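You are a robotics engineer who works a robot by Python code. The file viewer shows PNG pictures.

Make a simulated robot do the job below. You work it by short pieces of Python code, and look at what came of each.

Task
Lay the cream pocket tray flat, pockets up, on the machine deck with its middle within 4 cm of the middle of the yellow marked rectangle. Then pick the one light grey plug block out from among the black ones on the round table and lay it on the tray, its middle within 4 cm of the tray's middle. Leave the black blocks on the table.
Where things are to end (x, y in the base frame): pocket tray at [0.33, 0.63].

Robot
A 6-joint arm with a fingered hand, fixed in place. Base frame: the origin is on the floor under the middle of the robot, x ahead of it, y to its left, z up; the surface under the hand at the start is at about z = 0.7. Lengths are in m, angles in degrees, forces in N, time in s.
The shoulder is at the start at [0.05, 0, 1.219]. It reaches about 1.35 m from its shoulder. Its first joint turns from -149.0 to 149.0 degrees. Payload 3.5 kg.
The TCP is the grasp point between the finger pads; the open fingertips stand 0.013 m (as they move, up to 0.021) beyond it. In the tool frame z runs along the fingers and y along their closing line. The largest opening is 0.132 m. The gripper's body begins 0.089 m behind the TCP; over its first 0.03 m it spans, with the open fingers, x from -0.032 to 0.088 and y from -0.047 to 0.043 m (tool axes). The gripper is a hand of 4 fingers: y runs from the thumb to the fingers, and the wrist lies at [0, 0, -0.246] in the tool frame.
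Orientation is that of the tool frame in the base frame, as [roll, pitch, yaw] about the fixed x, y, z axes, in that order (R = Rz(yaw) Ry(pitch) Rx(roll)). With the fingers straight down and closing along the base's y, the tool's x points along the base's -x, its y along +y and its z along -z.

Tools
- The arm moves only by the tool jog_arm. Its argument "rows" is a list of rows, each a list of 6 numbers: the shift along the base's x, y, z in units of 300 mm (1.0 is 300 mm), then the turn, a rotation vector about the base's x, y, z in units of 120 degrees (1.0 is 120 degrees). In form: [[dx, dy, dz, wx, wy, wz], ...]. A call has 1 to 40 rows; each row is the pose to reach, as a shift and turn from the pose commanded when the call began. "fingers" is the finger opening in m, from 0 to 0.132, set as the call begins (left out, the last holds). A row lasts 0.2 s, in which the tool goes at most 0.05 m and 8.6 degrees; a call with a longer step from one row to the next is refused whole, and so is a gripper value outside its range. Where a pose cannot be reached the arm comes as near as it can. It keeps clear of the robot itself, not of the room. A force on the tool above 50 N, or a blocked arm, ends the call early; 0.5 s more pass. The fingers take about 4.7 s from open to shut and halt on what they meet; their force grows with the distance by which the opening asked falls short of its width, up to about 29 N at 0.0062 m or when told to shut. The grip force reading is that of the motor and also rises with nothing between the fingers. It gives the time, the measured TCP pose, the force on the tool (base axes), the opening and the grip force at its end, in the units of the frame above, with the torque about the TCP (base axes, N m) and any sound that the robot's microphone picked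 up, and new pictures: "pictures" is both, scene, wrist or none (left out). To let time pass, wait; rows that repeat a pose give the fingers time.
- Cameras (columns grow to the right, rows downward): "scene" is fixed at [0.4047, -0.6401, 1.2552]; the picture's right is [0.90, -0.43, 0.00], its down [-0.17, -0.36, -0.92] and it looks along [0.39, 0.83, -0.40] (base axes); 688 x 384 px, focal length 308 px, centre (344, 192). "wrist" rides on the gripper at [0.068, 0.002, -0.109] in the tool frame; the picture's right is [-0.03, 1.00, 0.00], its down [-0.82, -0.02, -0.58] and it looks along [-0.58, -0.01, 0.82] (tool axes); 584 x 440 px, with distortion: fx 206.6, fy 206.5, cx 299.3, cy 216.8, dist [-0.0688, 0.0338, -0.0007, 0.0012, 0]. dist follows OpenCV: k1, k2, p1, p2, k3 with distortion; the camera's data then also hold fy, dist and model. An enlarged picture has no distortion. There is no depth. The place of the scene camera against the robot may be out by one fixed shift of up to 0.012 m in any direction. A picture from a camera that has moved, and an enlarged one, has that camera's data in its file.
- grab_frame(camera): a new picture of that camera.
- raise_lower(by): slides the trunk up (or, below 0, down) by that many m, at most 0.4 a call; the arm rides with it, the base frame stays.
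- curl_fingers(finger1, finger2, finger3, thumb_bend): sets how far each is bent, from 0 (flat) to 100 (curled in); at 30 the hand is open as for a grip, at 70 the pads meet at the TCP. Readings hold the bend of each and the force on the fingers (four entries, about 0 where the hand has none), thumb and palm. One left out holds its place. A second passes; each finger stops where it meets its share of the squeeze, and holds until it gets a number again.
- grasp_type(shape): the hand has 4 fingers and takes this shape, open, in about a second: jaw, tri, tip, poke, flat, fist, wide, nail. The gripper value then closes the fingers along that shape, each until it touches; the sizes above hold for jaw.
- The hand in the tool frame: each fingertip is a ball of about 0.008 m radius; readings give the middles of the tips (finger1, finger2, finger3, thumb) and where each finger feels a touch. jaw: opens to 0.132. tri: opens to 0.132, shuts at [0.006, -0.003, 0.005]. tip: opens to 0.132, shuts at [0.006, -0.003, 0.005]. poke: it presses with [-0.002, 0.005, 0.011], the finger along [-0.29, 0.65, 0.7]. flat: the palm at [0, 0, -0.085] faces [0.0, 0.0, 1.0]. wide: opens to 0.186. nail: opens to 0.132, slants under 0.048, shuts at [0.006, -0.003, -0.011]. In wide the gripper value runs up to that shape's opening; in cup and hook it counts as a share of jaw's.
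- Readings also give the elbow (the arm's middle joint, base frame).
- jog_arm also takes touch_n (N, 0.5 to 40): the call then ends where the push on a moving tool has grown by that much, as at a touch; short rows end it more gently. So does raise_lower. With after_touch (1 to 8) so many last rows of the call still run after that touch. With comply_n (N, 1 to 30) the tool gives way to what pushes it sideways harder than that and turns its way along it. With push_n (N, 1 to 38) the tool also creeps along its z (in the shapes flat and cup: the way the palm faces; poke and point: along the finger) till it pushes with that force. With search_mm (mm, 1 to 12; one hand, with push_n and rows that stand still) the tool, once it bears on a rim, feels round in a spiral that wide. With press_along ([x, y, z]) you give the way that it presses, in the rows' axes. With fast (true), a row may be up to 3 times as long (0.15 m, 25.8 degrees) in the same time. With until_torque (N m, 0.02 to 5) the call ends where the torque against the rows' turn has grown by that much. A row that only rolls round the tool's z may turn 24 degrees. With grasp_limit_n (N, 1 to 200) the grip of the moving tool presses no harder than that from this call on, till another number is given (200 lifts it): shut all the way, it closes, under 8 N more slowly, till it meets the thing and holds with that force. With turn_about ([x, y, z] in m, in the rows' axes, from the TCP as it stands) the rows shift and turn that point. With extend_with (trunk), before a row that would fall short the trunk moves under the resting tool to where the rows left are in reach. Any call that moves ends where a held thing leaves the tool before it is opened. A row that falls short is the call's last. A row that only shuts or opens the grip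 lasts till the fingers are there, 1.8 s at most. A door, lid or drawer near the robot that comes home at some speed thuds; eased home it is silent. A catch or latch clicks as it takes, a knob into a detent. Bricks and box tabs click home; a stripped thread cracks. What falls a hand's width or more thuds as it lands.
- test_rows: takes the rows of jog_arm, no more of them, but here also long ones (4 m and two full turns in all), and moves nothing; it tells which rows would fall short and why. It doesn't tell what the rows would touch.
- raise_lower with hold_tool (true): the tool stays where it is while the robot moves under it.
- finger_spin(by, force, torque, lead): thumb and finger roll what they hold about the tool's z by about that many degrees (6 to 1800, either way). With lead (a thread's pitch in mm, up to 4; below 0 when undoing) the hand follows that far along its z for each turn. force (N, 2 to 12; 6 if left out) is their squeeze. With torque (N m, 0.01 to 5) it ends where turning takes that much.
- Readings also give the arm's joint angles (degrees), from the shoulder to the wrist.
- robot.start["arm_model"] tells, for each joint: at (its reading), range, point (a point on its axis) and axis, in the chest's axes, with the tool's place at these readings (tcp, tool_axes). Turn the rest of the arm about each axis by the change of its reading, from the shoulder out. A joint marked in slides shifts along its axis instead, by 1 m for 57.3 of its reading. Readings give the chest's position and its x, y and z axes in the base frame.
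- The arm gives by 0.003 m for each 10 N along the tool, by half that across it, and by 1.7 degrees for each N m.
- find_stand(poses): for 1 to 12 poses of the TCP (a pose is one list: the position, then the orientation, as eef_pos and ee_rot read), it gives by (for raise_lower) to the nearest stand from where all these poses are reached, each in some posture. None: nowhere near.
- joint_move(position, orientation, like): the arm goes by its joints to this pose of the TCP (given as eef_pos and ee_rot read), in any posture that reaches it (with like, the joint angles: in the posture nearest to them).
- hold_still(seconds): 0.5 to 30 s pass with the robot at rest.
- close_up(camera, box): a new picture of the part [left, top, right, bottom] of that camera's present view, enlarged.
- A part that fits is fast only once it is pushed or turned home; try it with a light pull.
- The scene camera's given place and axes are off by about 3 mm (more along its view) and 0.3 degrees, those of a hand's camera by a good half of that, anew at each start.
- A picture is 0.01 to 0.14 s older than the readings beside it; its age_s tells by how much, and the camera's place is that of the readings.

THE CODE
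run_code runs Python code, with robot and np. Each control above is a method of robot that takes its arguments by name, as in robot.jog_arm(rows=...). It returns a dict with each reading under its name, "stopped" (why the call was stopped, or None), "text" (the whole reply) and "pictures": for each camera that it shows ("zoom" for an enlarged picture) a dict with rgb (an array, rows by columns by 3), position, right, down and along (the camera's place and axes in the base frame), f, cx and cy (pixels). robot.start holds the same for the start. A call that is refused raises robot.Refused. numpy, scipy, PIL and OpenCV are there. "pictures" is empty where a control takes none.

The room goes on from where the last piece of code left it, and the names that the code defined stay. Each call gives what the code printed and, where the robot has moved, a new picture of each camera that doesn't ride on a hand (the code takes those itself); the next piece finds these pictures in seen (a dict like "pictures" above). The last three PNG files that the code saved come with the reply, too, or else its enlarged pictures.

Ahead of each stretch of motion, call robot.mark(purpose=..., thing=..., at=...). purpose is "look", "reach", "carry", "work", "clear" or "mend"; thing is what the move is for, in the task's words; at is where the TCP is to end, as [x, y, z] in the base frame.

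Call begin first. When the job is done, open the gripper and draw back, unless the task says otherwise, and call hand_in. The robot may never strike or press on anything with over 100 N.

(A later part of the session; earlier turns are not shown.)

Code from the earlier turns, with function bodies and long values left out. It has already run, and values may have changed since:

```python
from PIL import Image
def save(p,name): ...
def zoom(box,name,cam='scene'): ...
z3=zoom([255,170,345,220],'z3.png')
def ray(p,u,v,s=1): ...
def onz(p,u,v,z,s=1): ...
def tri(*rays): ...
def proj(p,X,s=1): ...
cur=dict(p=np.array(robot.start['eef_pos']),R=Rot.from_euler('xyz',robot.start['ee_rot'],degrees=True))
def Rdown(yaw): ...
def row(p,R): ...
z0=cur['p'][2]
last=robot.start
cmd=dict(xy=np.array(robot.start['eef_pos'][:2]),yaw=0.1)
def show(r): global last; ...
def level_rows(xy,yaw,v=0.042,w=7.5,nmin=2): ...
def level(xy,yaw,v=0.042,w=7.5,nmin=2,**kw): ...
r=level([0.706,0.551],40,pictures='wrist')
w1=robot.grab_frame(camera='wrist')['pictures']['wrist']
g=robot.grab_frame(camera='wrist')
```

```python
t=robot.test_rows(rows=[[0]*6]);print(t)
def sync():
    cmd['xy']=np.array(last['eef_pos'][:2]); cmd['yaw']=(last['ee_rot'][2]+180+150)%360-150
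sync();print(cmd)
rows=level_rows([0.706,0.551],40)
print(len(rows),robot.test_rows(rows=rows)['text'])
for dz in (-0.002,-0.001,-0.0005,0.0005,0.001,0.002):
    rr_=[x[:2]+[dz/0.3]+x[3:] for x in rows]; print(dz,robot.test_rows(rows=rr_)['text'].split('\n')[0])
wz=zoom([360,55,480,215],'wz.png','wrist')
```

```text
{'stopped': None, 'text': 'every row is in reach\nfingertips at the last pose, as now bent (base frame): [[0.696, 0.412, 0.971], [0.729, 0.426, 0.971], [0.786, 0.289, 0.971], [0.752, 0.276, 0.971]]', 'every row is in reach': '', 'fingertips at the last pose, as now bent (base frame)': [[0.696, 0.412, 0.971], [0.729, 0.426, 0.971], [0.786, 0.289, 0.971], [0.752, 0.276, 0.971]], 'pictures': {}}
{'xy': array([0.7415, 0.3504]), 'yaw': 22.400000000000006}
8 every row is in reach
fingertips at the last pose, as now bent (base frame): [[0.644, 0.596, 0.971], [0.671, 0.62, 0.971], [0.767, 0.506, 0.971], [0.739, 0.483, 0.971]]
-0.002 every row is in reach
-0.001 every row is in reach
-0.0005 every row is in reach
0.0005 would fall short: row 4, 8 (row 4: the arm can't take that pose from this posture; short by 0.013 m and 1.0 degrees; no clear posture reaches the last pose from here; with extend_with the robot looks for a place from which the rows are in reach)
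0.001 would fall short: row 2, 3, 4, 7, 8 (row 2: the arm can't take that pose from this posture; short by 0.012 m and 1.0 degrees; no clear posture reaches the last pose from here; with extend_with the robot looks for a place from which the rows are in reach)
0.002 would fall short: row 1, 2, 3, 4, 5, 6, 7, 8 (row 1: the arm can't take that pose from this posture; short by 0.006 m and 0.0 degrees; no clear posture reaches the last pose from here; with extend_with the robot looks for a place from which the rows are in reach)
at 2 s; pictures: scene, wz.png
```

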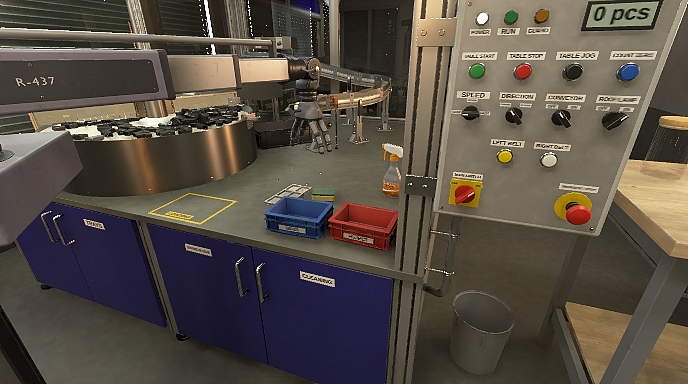

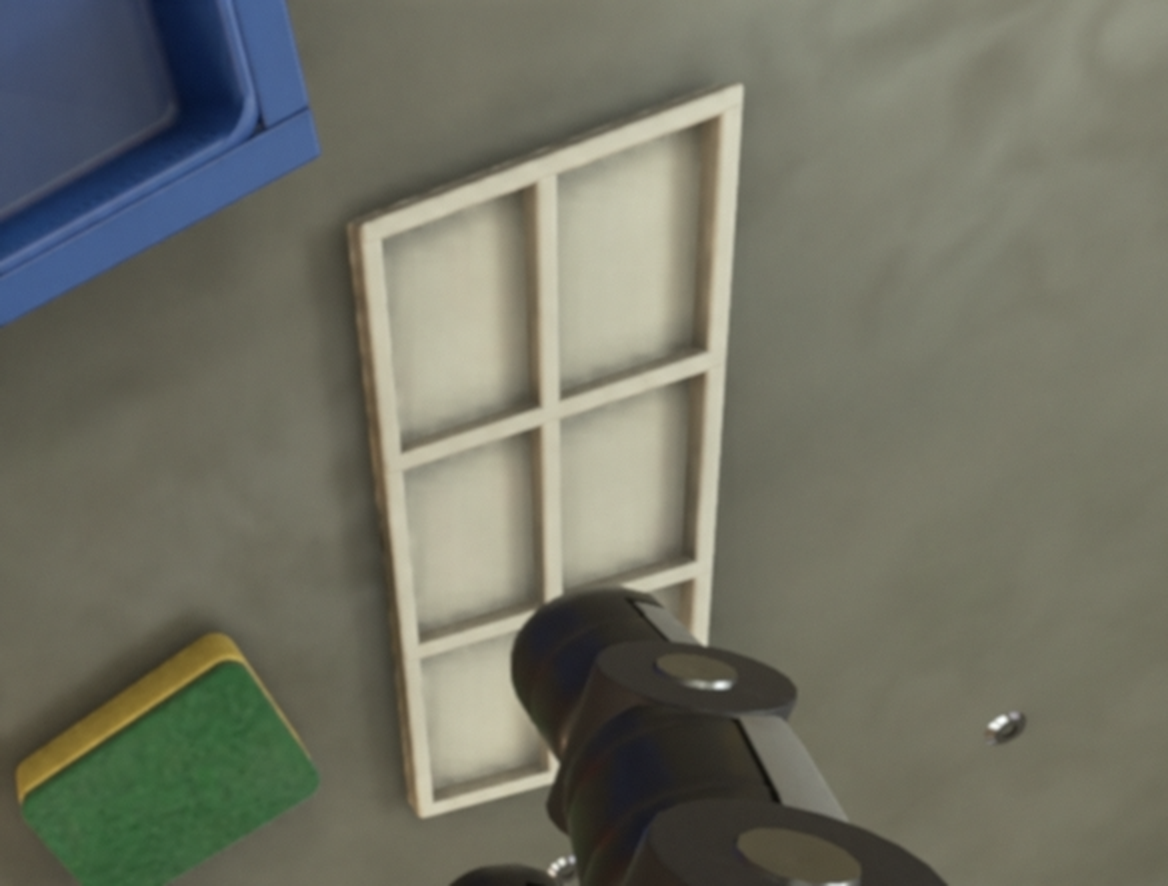

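```python
def band(rows,dzs=np.arange(-0.010,0.0101,0.001)):
    ok=[]
    for dz in dzs:
        if robot.test_rows(rows=[x[:2]+[float(dz/0.3)]+x[3:] for x in rows])['text'].startswith('every'): ok.append(round(float(dz),4))
    return ok
print(band(rows)); print(band([[0]*6]))
wzA=wz
print(tri(ray(z3,141,486,2),ray(wz,743,85,2)),tri(ray(z3,866,268,2),ray(wz,420,818,2)))
T=np.array([onz(wz,u,v,0.717,2) for u,v in [(743,85),(360,226),(420,818)]]);print(T,(T[0]+T[2])/2,np.linalg.norm(T[0]-T[1]),np.linalg.norm(T[2]-T[1]),np.degrees(np.arctan2(*(T[2]-T[1])[1::-1])))
P=np.array([onz(wz,u,v,0.717,2) for u,v in [(382,238),(537,181),(540,407),(400,453)]]);print([np.linalg.norm(P[i]-P[(i+1)%4]) for i in range(4)])
```

```text
[-0.003, -0.002, -0.001, -0.0]
[-0.004, -0.003, -0.002, -0.001, -0.0, 0.001]
(array([0.5941, 0.5305, 0.7135]), [0.0011, 0.0011]) (array([0.8194, 0.5868, 0.7143]), [0.0016, 0.0016])
[[0.5939 0.5291 0.717 ]
 [0.6579 0.4519 0.717 ]
 [0.8167 0.5851 0.717 ]] [0.7053 0.5571 0.717 ] 0.10028963716072438 0.20723960605496947 39.97830572125616
[np.float64(0.042150262079823614), np.float64(0.06189936350041915), np.float64(0.04210943807929265), np.float64(0.061785110402918515)]
at 2 s; pictures: scene
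```

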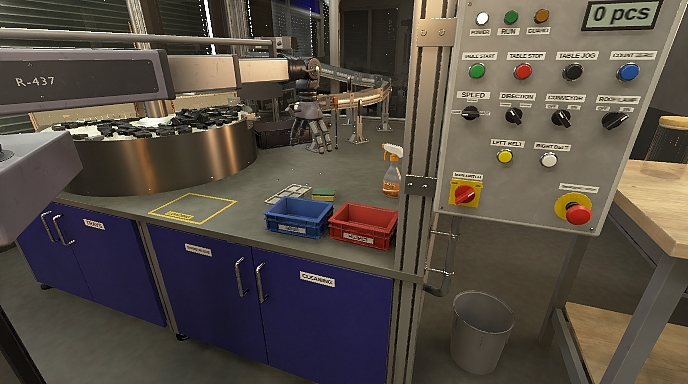

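```python
def show(r):
    global last; last=r
    print({k:r.get(k) for k in ('stopped','clock','eef_pos','ee_rot','contact_force','finger_gap','grip_force','finger forces','joint angles','trunk travel left (down, up)')})
    known=('clock','eef_pos','ee_rot','contact_force','moment','finger_gap','grip_force','shape','bend','finger forces','fingertips','joint angles','elbow','trunk travel','chest')
    for l in r['text'].split('\n'):
        if not l.startswith(known): print('  >>',l)
def level(xy,yaw,v=0.042,w=7.5,nmin=2,**kw):
    sync(); rows=level_rows(xy,yaw,v,w,nmin)
    ok=band(rows,np.arange(-0.006,0.0061,0.0005)); print('band',ok)
    if not ok: print('NOT MOVED'); return None
    dz=float(np.median(ok)); rows=[x[:2]+[dz/0.3]+x[3:] for x in rows]
    r=robot.jog_arm(rows=rows,**kw); show(r); return r
robot.mark(purpose='reach',thing='cream pocket tray',at=[0.7065,0.5565,0.718])
r=level([0.7065,0.5565],40)
w1=robot.grab_frame(camera='wrist')['pictures']['wrist']; save(w1,'w1.png')
wz=zoom([200,10,400,160],'wz.png','wrist')
```

```text
band [-0.0035, -0.003, -0.0025, -0.002, -0.0015, -0.001, -0.0005, 0.0]
{'stopped': None, 'clock': 4.2, 'eef_pos': [0.7115, 0.5132, 0.9722], 'ee_rot': [-179.8, 0.2, -143.8], 'contact_force': [0.4, 0.4, -0.9], 'finger_gap': 0.132, 'grip_force': 0.1, 'finger forces': [0.0, 0.1, 0.0, 0.1, 0.0, 0.0], 'joint angles': [-37.8, 0.0, 10.2, 10.2, -0.3, -89.9, -88.3], 'trunk travel left (down, up)': [-0.884, 0.086]}
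  >> out of reach, approached as far as the arm can: row 6 (row 6: the arm can't take that pose from this posture; short by 0.012 m and 1.0 degrees)
  >> joints allow a turn about the tool's z of: [260.0, -80.0]
at 4 s; pictures: scene, w1.png, wz.png
```

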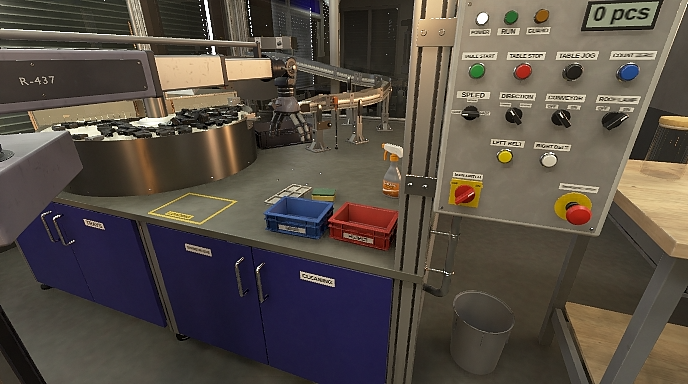

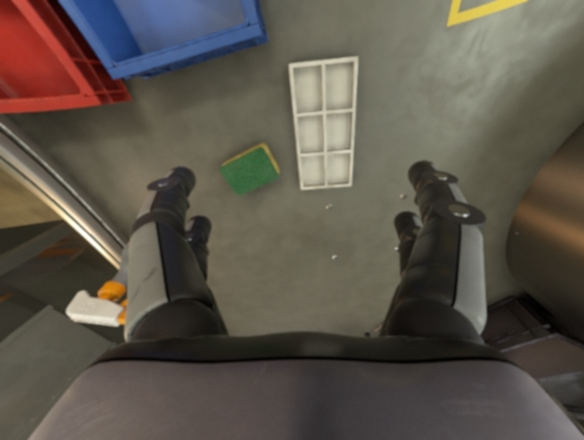

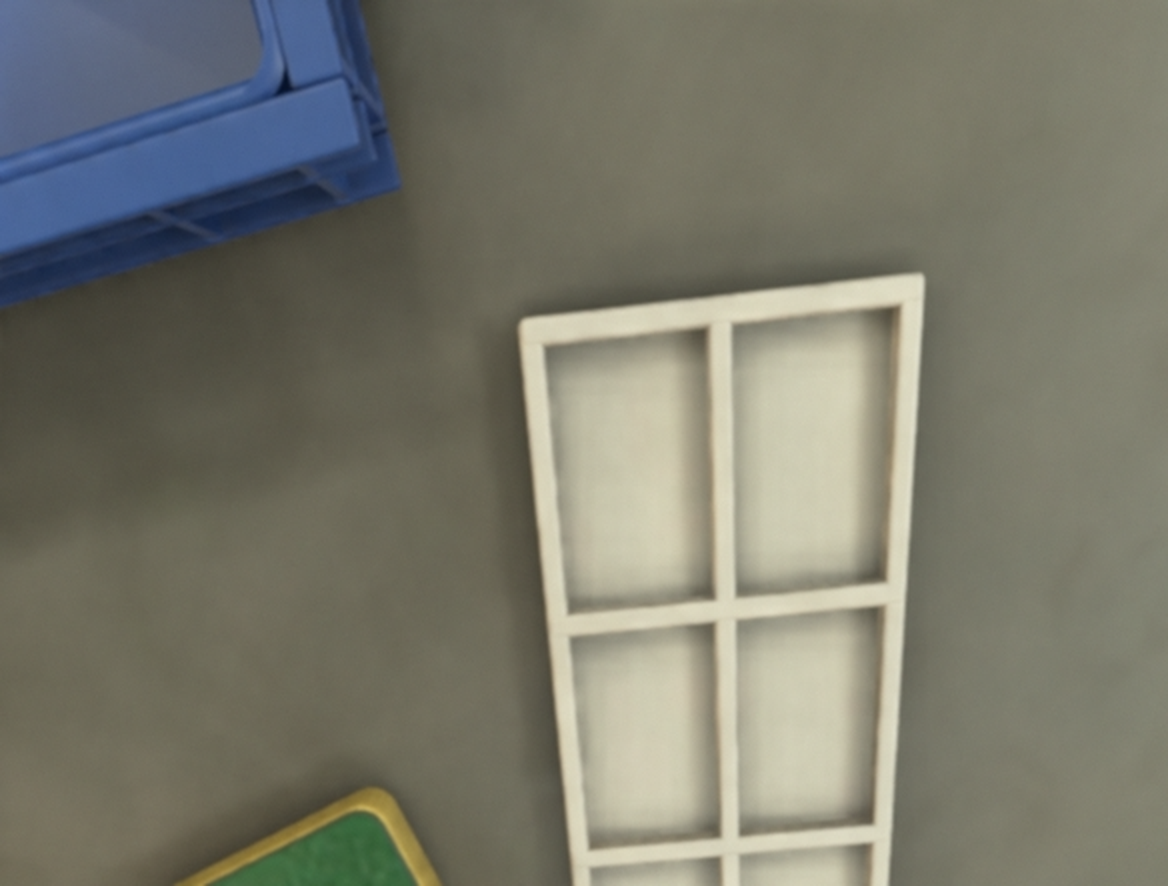

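```python
print(r['text'])
print(robot.test_rows(rows=[[0]*6])['text']); print(band([[0]*6],np.arange(-0.008,0.0081,0.0005)))
wz=zoom([250,45,400,200],'wz.png','wrist')
import inspect
print(robot.joint_move.__doc__)
```

```text
clock: 4.2
eef_pos: [0.7115, 0.5132, 0.9722]
ee_rot: [-179.8, 0.2, -143.8]
contact_force: [0.4, 0.4, -0.9]
moment: [0.0, -0.02, 0.03]
finger_gap: 0.132
grip_force: 0.1
shape: jaw
bend: [30.0, 30.0, 30.0, 30.0]
finger forces: [0.0, 0.1, 0.0, 0.1, 0.0, 0.0]
fingertips: [[0.0179, 0.0744, 0.0045], [-0.018, 0.074, 0.0051], [-0.0176, -0.0741, 0.0045], [0.018, -0.073, 0.0054]]
joint angles: [-37.8, 0.0, 10.2, 10.2, -0.3, -89.9, -88.3]
elbow: [0.6326, 0.4525, 1.221]
out of reach, approached as far as the arm can: row 6 (row 6: the arm can't take that pose from this posture; short by 0.012 m and 1.0 degrees)
joints allow a turn about the tool's z of: [260.0, -80.0]
trunk travel left (down, up): [-0.884, 0.086]
chest position: [0.0001, -0.0003, 1.2196]
chest axes: [[1.0, 0.0, -0.0001], [0.0, 1.0, 0.0003], [0.0001, -0.0003, 1.0]]
every row is in reach
fingertips at the last pose, as now bent (base frame): [[0.655, 0.562, 0.966], [0.684, 0.584, 0.966], [0.772, 0.465, 0.966], [0.743, 0.443, 0.966]]
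[-0.0025, -0.002, -0.0015, -0.001, -0.0005, 0.0, 0.0005, 0.001, 0.0015, 0.002, 0.0025, 0.003]
None
at 4 s; pictures: scene, wz.png
```

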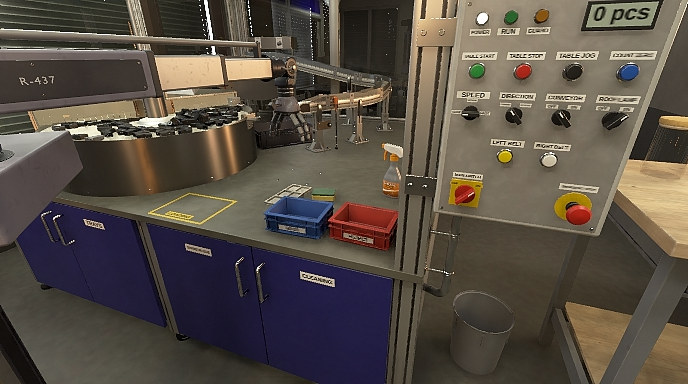

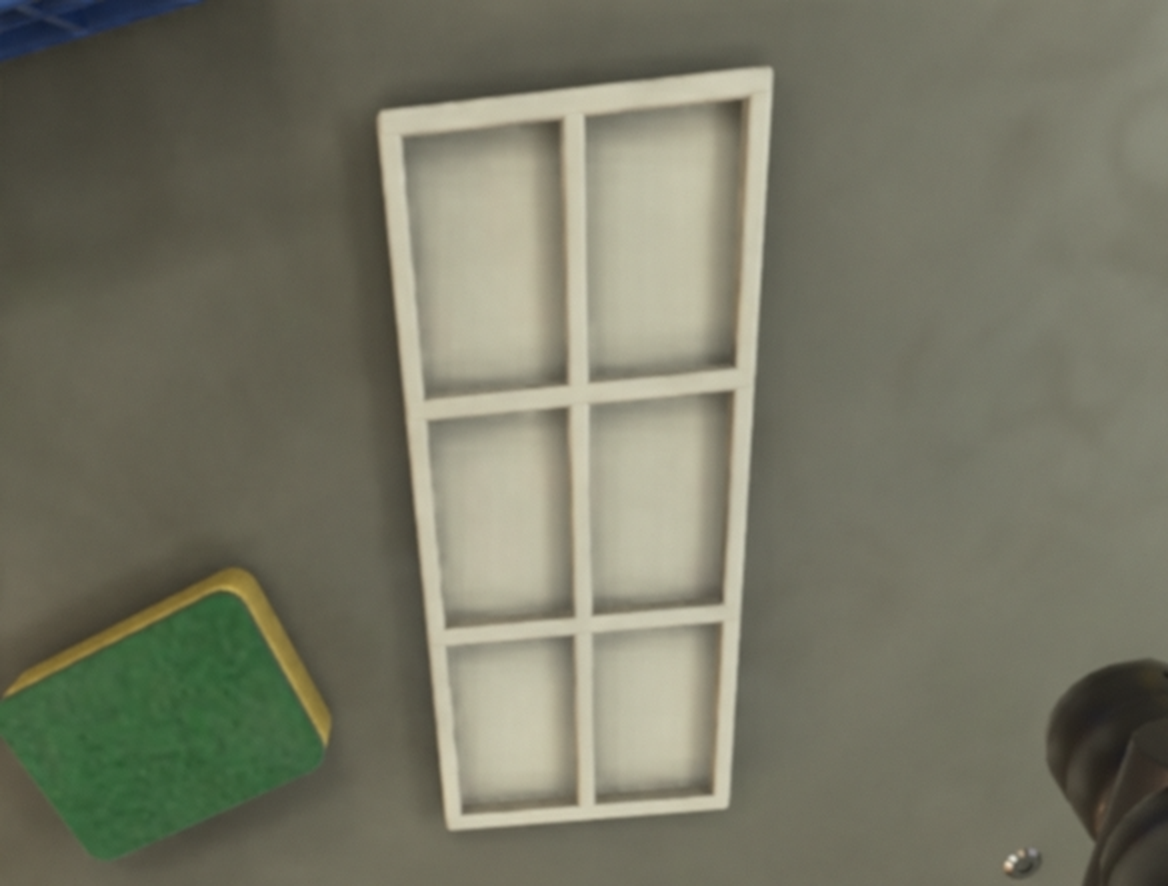

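```python
wzB=wz
cs=[(773,67),(378,112),(447,830),(729,807)]
print(tri(ray(z3,141,486,2),ray(wzA,743,85,2),ray(wzB,*cs[0],2)),tri(ray(wzA,360,226,2),ray(wzB,*cs[1],2)),tri(ray(z3,866,268,2),ray(wzA,420,818,2),ray(wzB,*cs[2],2)),tri(ray(z3,581,216,2),ray(wzB,*cs[3],2)))
T=np.array([onz(wzB,u,v,0.716,2) for u,v in cs]);c=T.mean(0);print(T,c,[np.linalg.norm(T[i]-T[(i+1)%4]) for i in range(4)],np.degrees(np.arctan2(*(T[2]+T[3]-T[1]-T[0])[1::-1])))
def jm(xy,yaw,z=None):
    z=last['chest position'][2]-0.2465 if z is None else z
    az=np.degrees(np.arctan2(xy[1],xy[0]-0.05)); rad=np.hypot(xy[0]-0.05,xy[1]); e=7.46+(rad-0.7403)/2*57.3
    like=[-az,0,e,e,0,-90,-90+az-yaw]
    r=robot.joint_move(position=[float(xy[0]),float(xy[1]),float(z)],orientation=[180,0,float((yaw+360)%360-180)],like=[float(x) for x in like]); show(r); return r
tgt=(c[:2]+np.array([0.7065,0.5565]))/2; print(tgt)
if np.linalg.norm(tgt-[0.7065,0.5565])<0.004:
    robot.mark(purpose='reach',thing='cream pocket tray',at=[float(tgt[0]),float(tgt[1]),0.718])
    r=jm(tgt,40)
    if np.linalg.norm(np.array(r['eef_pos'][:2])-tgt)<0.005:
        r=robot.raise_lower(by=0.755-r['eef_pos'][2]); show(r)
    w1=robot.grab_frame(camera='wrist')['pictures']['wrist']; save(w1,'w1.png'); Image.open('w1.png').resize((1168,880),Image.LANCZOS).save('w1.png')
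    zs=zoom([245,150,355,220],'zs.png')
```

```text
(array([0.5934, 0.5297, 0.7142]), [0.0017, 0.0008, 0.0014]) (array([0.6572, 0.4524, 0.7152]), [0.0007, 0.0007]) (array([0.8184, 0.5861, 0.7145]), [0.0024, 0.001, 0.0016]) (array([0.754 , 0.6633, 0.714 ]), [0.0025, 0.0025])
[[0.5923 0.5293 0.716 ]
 [0.6565 0.4524 0.716 ]
 [0.8159 0.5853 0.716 ]
 [0.7509 0.6626 0.716 ]] [0.7039 0.5574 0.716 ] [np.float64(0.10014076462636833), np.float64(0.20759904467844875), np.float64(0.10096348940609451), np.float64(0.20720784547697862)] 39.93699926093508
[0.7052 0.5569]
{'stopped': None, 'clock': 4.9, 'eef_pos': [0.7058, 0.5569, 0.9726], 'ee_rot': [-179.7, 0.1, -140.1], 'contact_force': [0.1, 1.3, -0.1], 'finger_gap': 0.132, 'grip_force': 0.1, 'finger forces': [0.0, 0.0, 0.0, 0.0, 0.1, 0.0], 'joint angles': [-40.5, 0.0, 10.9, 10.9, -0.3, -89.9, -89.4], 'trunk travel left (down, up)': [-0.884, 0.086]}
{'stopped': None, 'clock': 7.9, 'eef_pos': [0.7053, 0.5561, 0.7558], 'ee_rot': [-179.8, 0.1, -140.1], 'contact_force': [0.3, 0.4, 0.0], 'finger_gap': 0.132, 'grip_force': 0.0, 'finger forces': [0.1, 0.0, 0.0, 0.1, 0.1, 0.0], 'joint angles': [-40.4, 0.0, 10.9, 10.9, -0.2, -89.9, -89.5], 'trunk travel left (down, up)': [-0.666, 0.304]}
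at 8 s; pictures: scene, w1.png, zs.png
```

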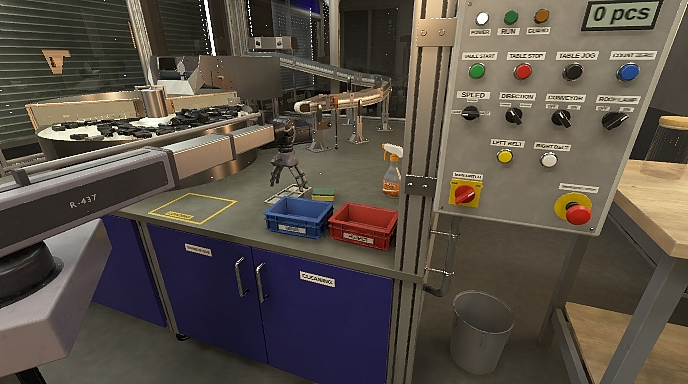

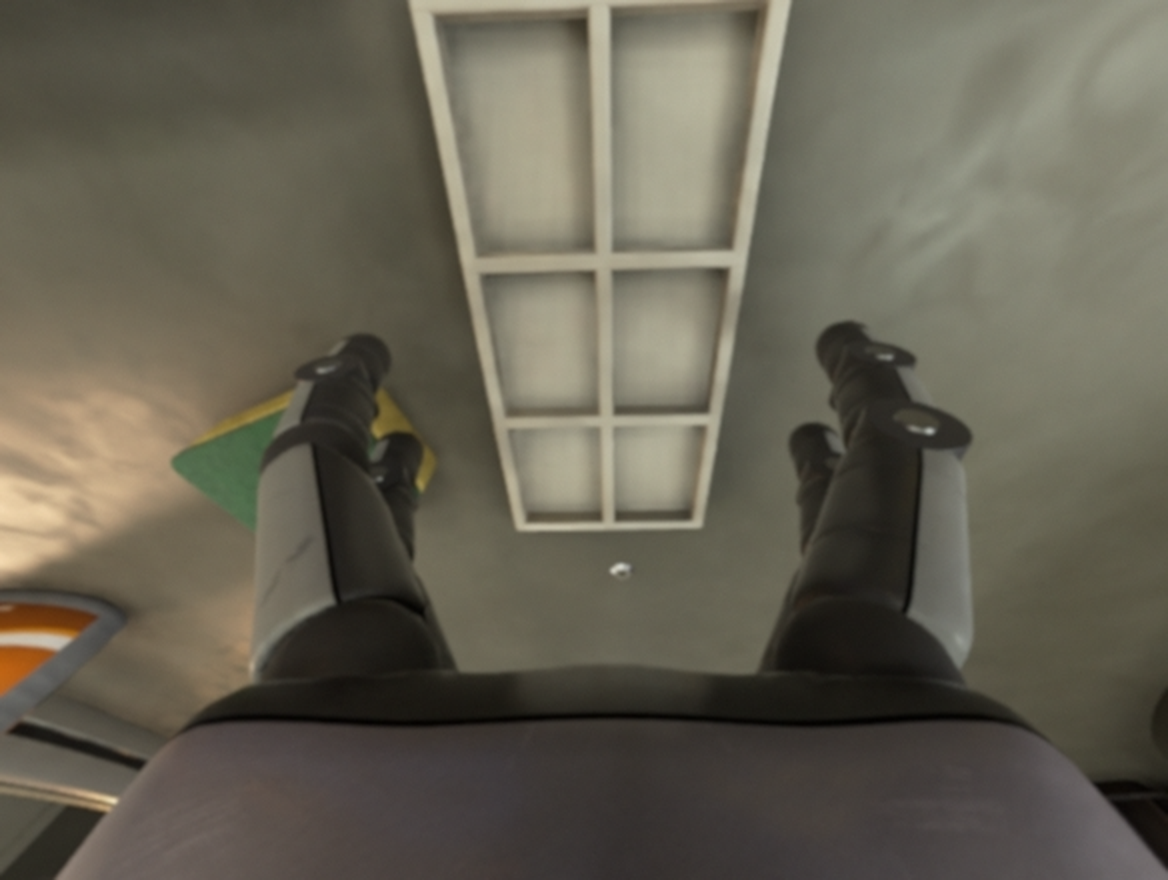

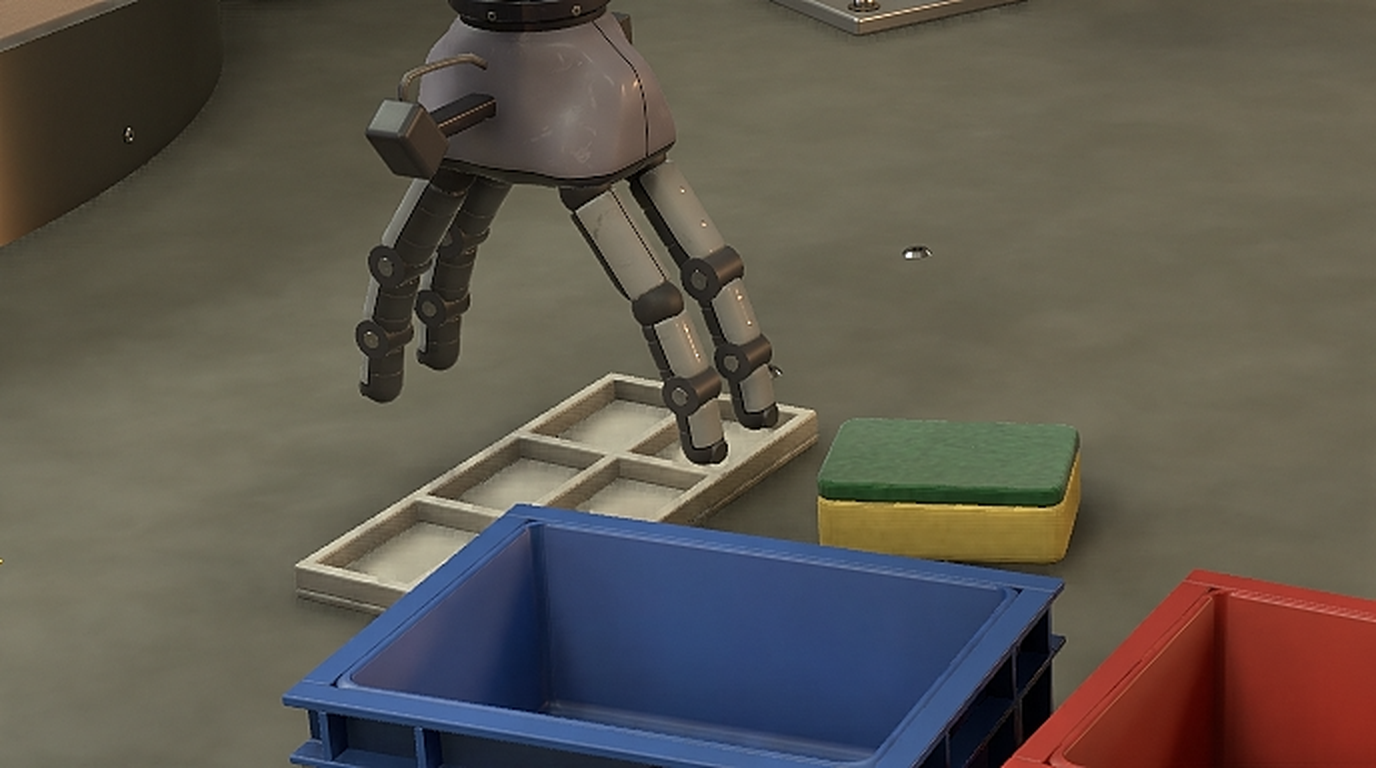

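```python
print(tri(ray(wzB,447,830,2),ray(wzA,420,818,2),ray(w1,516,531,2)),tri(ray(wzB,729,807,2),ray(w1,703,528,2)))
for z in (0.713,0.716):
    Q=np.array([onz(w1,u,v,z,2) for u,v in [(516,531),(703,528),(461,265),(749,258),(495,423),(722,420)]]);print(z,[np.linalg.norm(Q[i]-Q[i+1]) for i in (0,2,4)],Q[2:].mean(0))
a=zoom([20,30,300,190],'a.png')
z6=zoom([70,120,130,154],'z6.png')
```

```text
(array([0.8168, 0.5857, 0.7152]), [0.0004, 0.0007, 0.0004]) (array([0.751 , 0.663 , 0.7153]), [0.0001, 0.0001])
0.713 [np.float64(0.10322399434685607), np.float64(0.10281210667245794), np.float64(0.10204888216026084)] [0.7042 0.5579 0.713 ]
0.716 [np.float64(0.10121052241551277), np.float64(0.10080666896103159), np.float64(0.10005833179302552)] [0.7032 0.557  0.716 ]
at 8 s; pictures: a.png, z6.png
```

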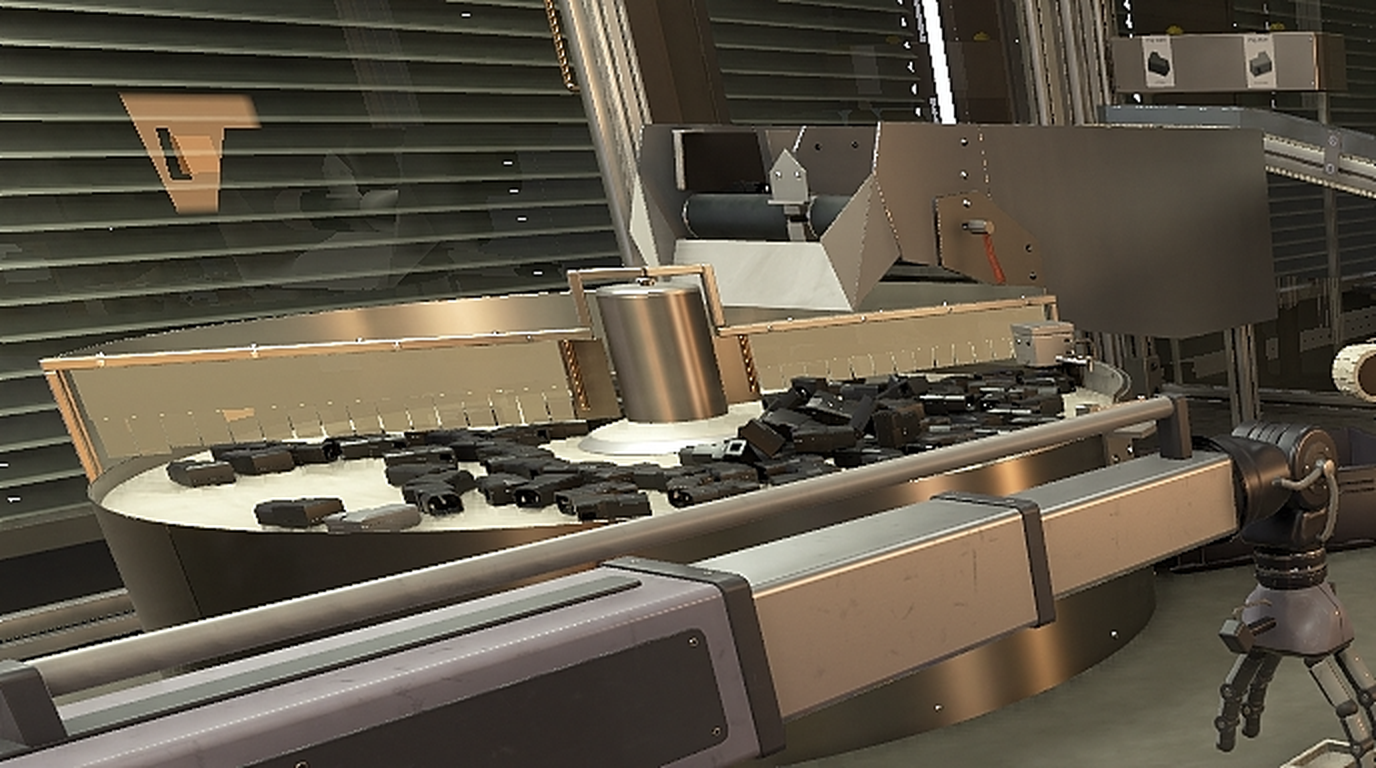

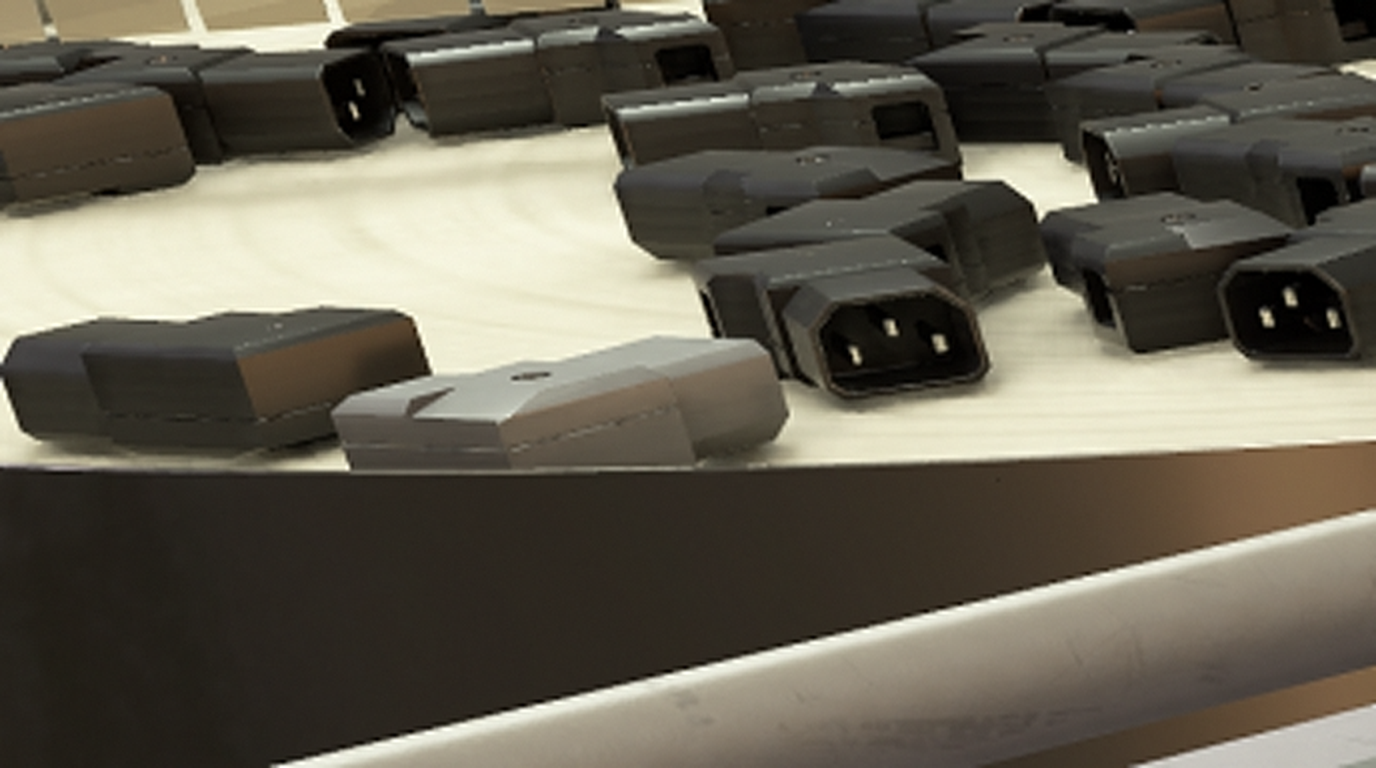

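```python
robot.mark(purpose='reach',thing='cream pocket tray',at=[0.705,0.557,0.716])
r=robot.jog_arm(rows=[[0]*6],fingers=0.116); show(r); print(r['fingertips'])
tz=np.mean([t[2] for t in r['fingertips']]); zg=0.7105+tz; print(zg)
r=robot.raise_lower(by=float(zg-r['eef_pos'][2]),touch_n=4); show(r)
zs=zoom([255,165,345,215],'zs.png')
w1=robot.grab_frame(camera='wrist')['pictures']['wrist']; save(w1,'w1.png')
```

```text
{'stopped': None, 'clock': 9.2, 'eef_pos': [0.7052, 0.5562, 0.7558], 'ee_rot': [-179.8, 0.1, -140.1], 'contact_force': [-0.4, 0.2, -0.2], 'finger_gap': 0.1085, 'grip_force': 0.1, 'finger forces': [0.1, 0.0, 0.0, 0.1, 0.1, 0.0], 'joint angles': [-40.4, 0.0, 10.9, 10.9, -0.2, -89.9, -89.5], 'trunk travel left (down, up)': [-0.666, 0.304]}
  >> mean force: [0.09, 0.03, 0.09]
  >> joints allow a turn about the tool's z of: [260.0, -80.0]
[[0.0181, 0.0619, 0.0067], [-0.0178, 0.0617, 0.006], [-0.0178, -0.0626, 0.0058], [0.0184, -0.0637, 0.0068]]
0.716825
{'stopped': None, 'clock': 12.2, 'eef_pos': [0.705, 0.5569, 0.7156], 'ee_rot': [-179.8, 0.1, -140.1], 'contact_force': [0.1, -0.3, 0.0], 'finger_gap': 0.1134, 'grip_force': 0.2, 'finger forces': [0.0, 0.0, 0.0, 0.1, 0.1, 0.0], 'joint angles': [-40.4, 0.0, 10.9, 10.9, -0.2, -89.9, -89.5], 'trunk travel left (down, up)': [-0.627, 0.343]}
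at 12 s; pictures: scene, zs.png, w1.png
```

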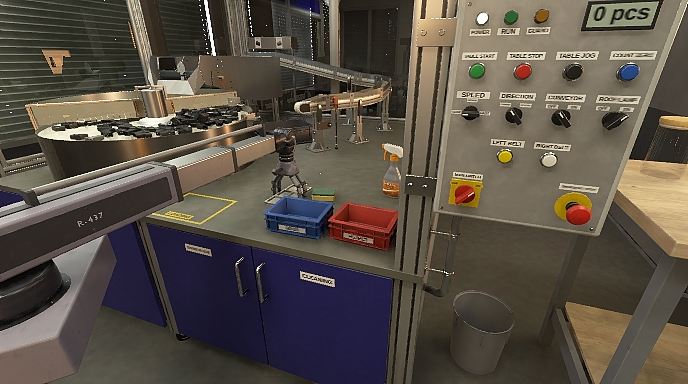

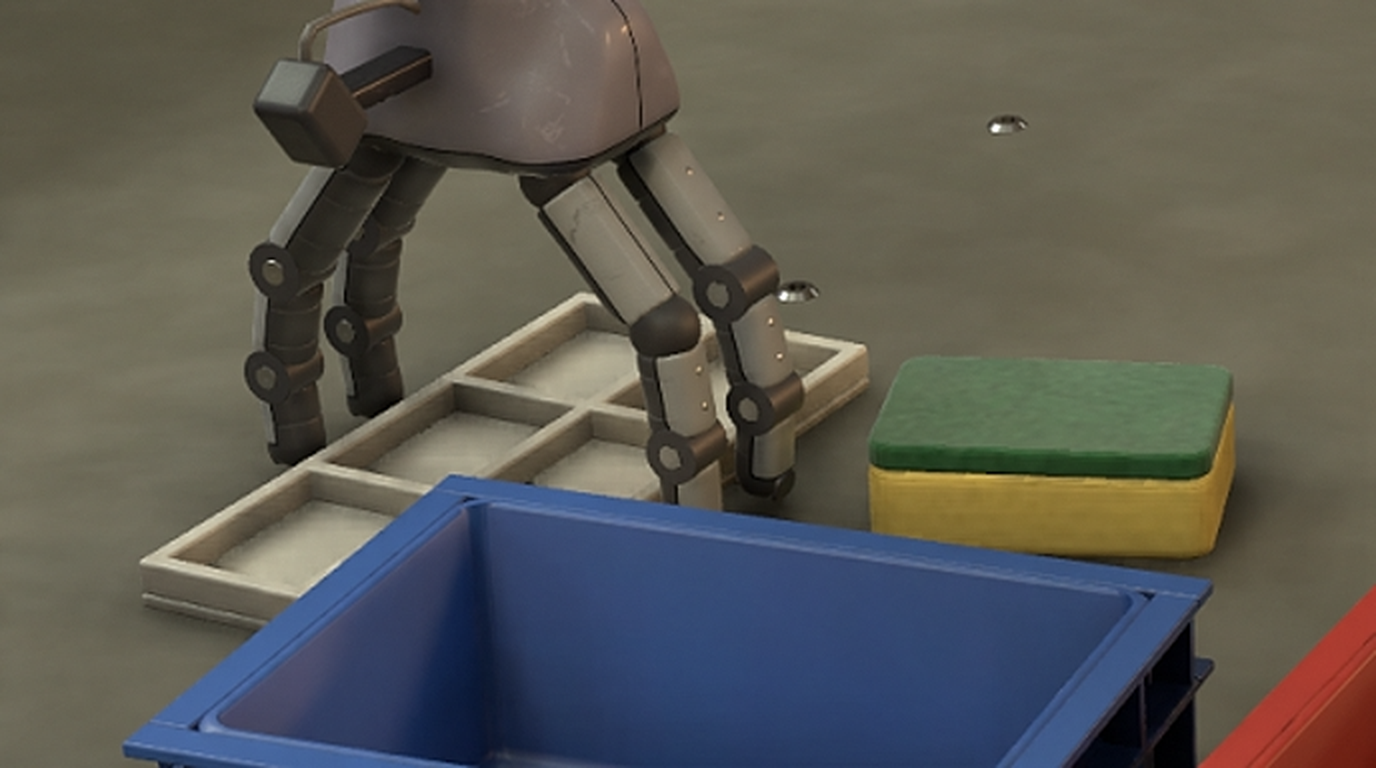

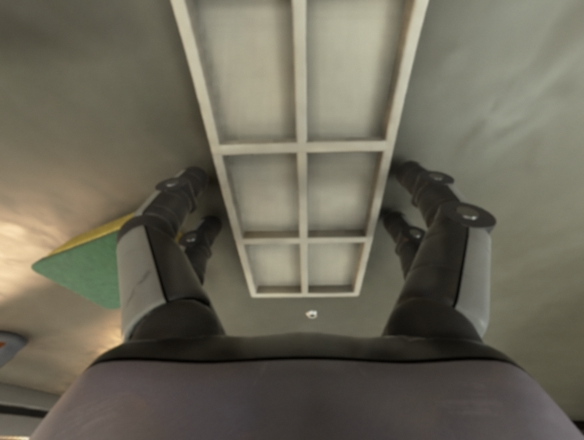

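```python
r=robot.jog_arm(rows=[[0]*6]*2,fingers=0.0,grasp_limit_n=14); show(r); print(r['fingertips'])
w1=robot.grab_frame(camera='wrist')['pictures']['wrist']; save(w1,'w1.png')
```

```text
{'stopped': None, 'clock': 13.8, 'eef_pos': [0.705, 0.5569, 0.7158], 'ee_rot': [-179.8, 0.1, -140.1], 'contact_force': [0.8, 0.2, -0.3], 'finger_gap': 0.0959, 'grip_force': 14.0, 'finger forces': [12.5, 12.4, 13.5, 0.0, 11.1, 0.1], 'joint angles': [-40.4, 0.0, 10.9, 10.9, -0.2, -89.9, -89.5], 'trunk travel left (down, up)': [-0.627, 0.343]}
  >> mean force: [0.04, -0.08, 0.14]
  >> touch: [[0.0181, 0.0506, 0.0047], [-0.0176, 0.0502, 0.0053], [-0.0181, -0.0517, 0.0048], [0.0175, -0.0521, 0.0036]]
  >> joints allow a turn about the tool's z of: [260.0, -80.0]
[[0.018, 0.0556, 0.0052], [-0.0186, 0.055, 0.0049], [-0.0183, -0.057, 0.0052], [0.0181, -0.0562, 0.0057]]
at 14 s; pictures: scene, w1.png
```

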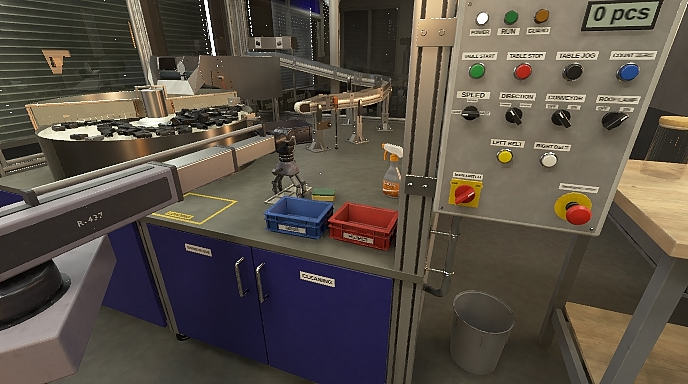

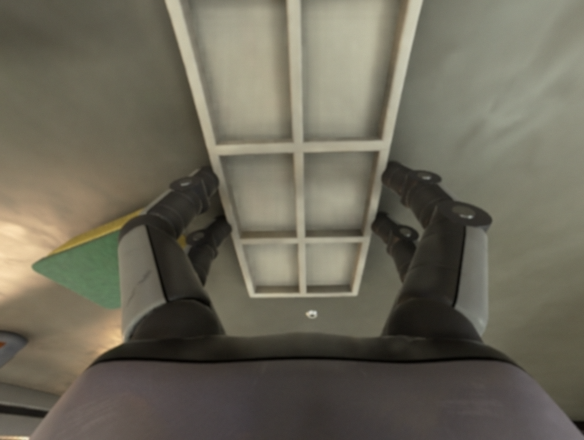

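```python
robot.mark(purpose='carry',thing='cream pocket tray',at=[0.331,0.630,0.716])
r=robot.raise_lower(by=0.095); show(r)
if r['finger_gap']>0.09 and not r['stopped'] and min(r['finger forces'][i] for i in (0,1,2,4))>3:
    r=jm([0.331,0.630],135)
w1=robot.grab_frame(camera='wrist')['pictures']['wrist']; save(w1,'w1.png'); Image.open('w1.png').resize((1168,880),Image.LANCZOS).save('w1.png')
zs=zoom([120,130,290,240],'zs.png')
```

```text
{'stopped': 'the held thing left the tool; the commanded pose is now the measured one', 'clock': 15.7, 'eef_pos': [0.7046, 0.5565, 0.8115], 'ee_rot': [-179.8, 0.1, -140.1], 'contact_force': [-0.1, -0.6, 0.3], 'finger_gap': 0.0511, 'grip_force': 0.1, 'finger forces': [0.1, 0.0, 0.0, 0.1, 0.0, 0.1], 'joint angles': [-40.4, 0.0, 10.9, 10.9, -0.2, -89.9, -89.5], 'trunk travel left (down, up)': [-0.724, 0.246]}
  >> stopped: the held thing left the tool; the commanded pose is now the measured one
at 16 s; pictures: scene, w1.png, zs.png
```

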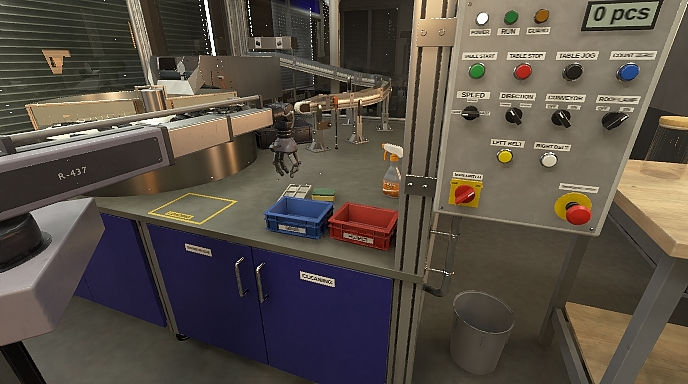

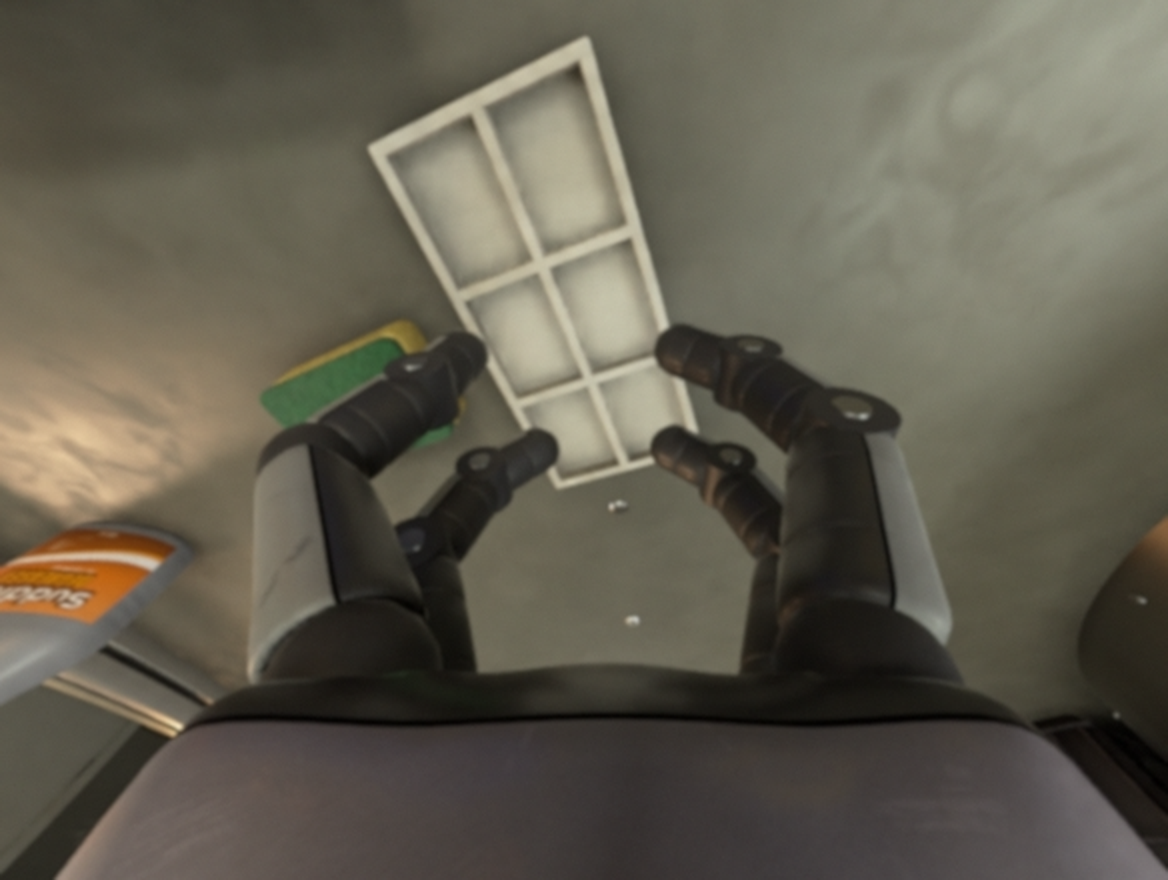

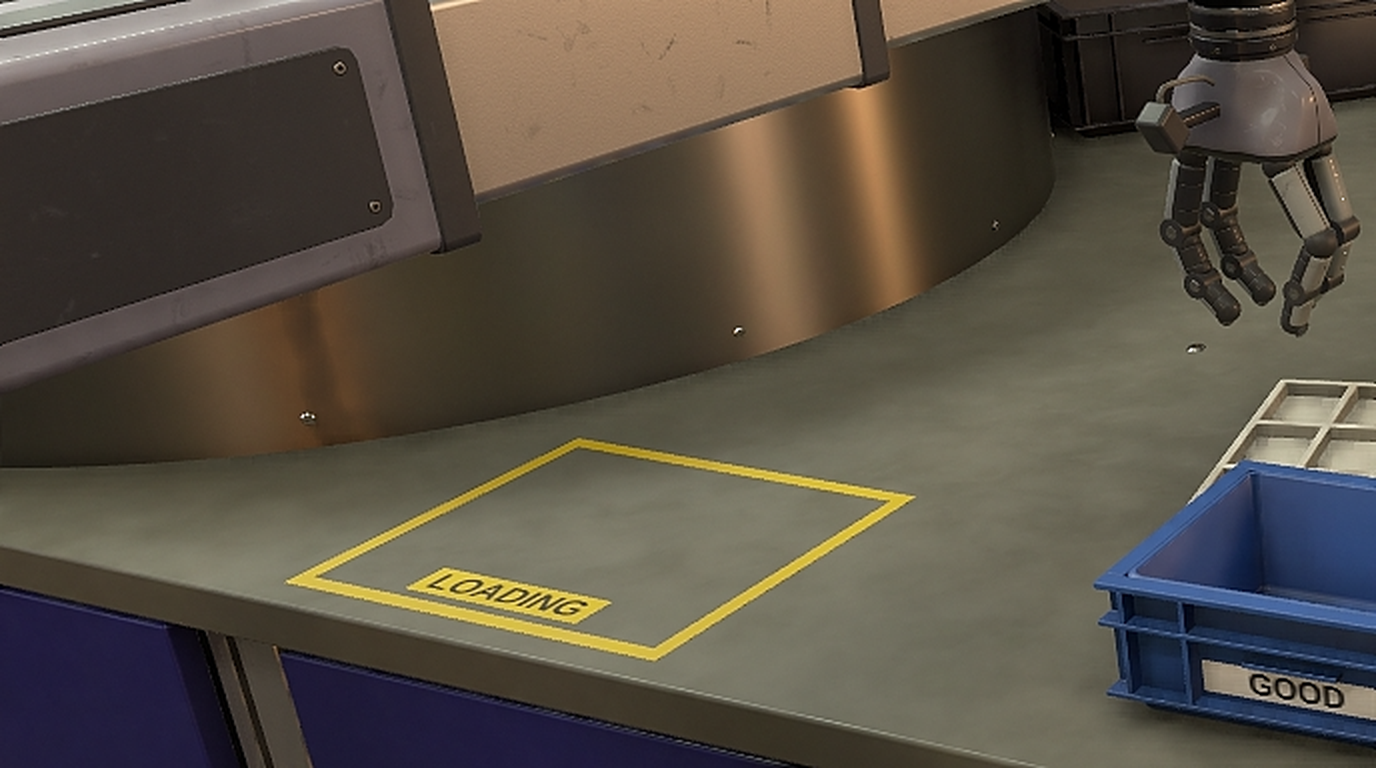

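```python
g=robot.grab_frame(camera='wrist'); print(g['text'])
T=np.array([onz(w1,u,v,0.7152,2) for u,v in [(587,35),(366,148),(557,490)]]);c=(T[0]+T[2])/2;ang=np.degrees(np.arctan2(*(T[2]-T[1])[1::-1]));print(T,c,np.linalg.norm(T[0]-T[1]),np.linalg.norm(T[2]-T[1]),ang,np.degrees(np.arctan2(*(T[0]-T[1])[1::-1])))
print('sponge',[onz(wzB,u,v,0.702,2) for u,v in [(238,565),(333,722)]],[onz(w1,u,v,0.702,2) for u,v in [(410,319),(467,405)]])
e=np.array([np.cos(np.radians(ang)),np.sin(np.radians(ang))]);n=np.array([e[1],-e[0]])
print([c[:2]+0.068*n+s*0.018*e for s in(-1,1)])
zs=zoom([270,175,330,209],'zs.png')
wz=zoom([150,10,400,260],'wz.png','wrist')
```

```text
taken
[[0.6282 0.4889 0.7152]
 [0.7136 0.4363 0.7152]
 [0.8231 0.613  0.7152]] [0.7256 0.5509 0.7152] 0.10027324685928879 0.20779231272871423 58.20624226773241 148.41886735187137
sponge [array([0.7814, 0.478 , 0.702 ]), array([0.8099, 0.5319, 0.702 ])] [array([0.7799, 0.4807, 0.702 ]), array([0.81 , 0.533, 0.702])]
[array([0.7739, 0.4998]), array([0.7929, 0.5304])]
at 17 s; pictures: zs.png, wz.png
```

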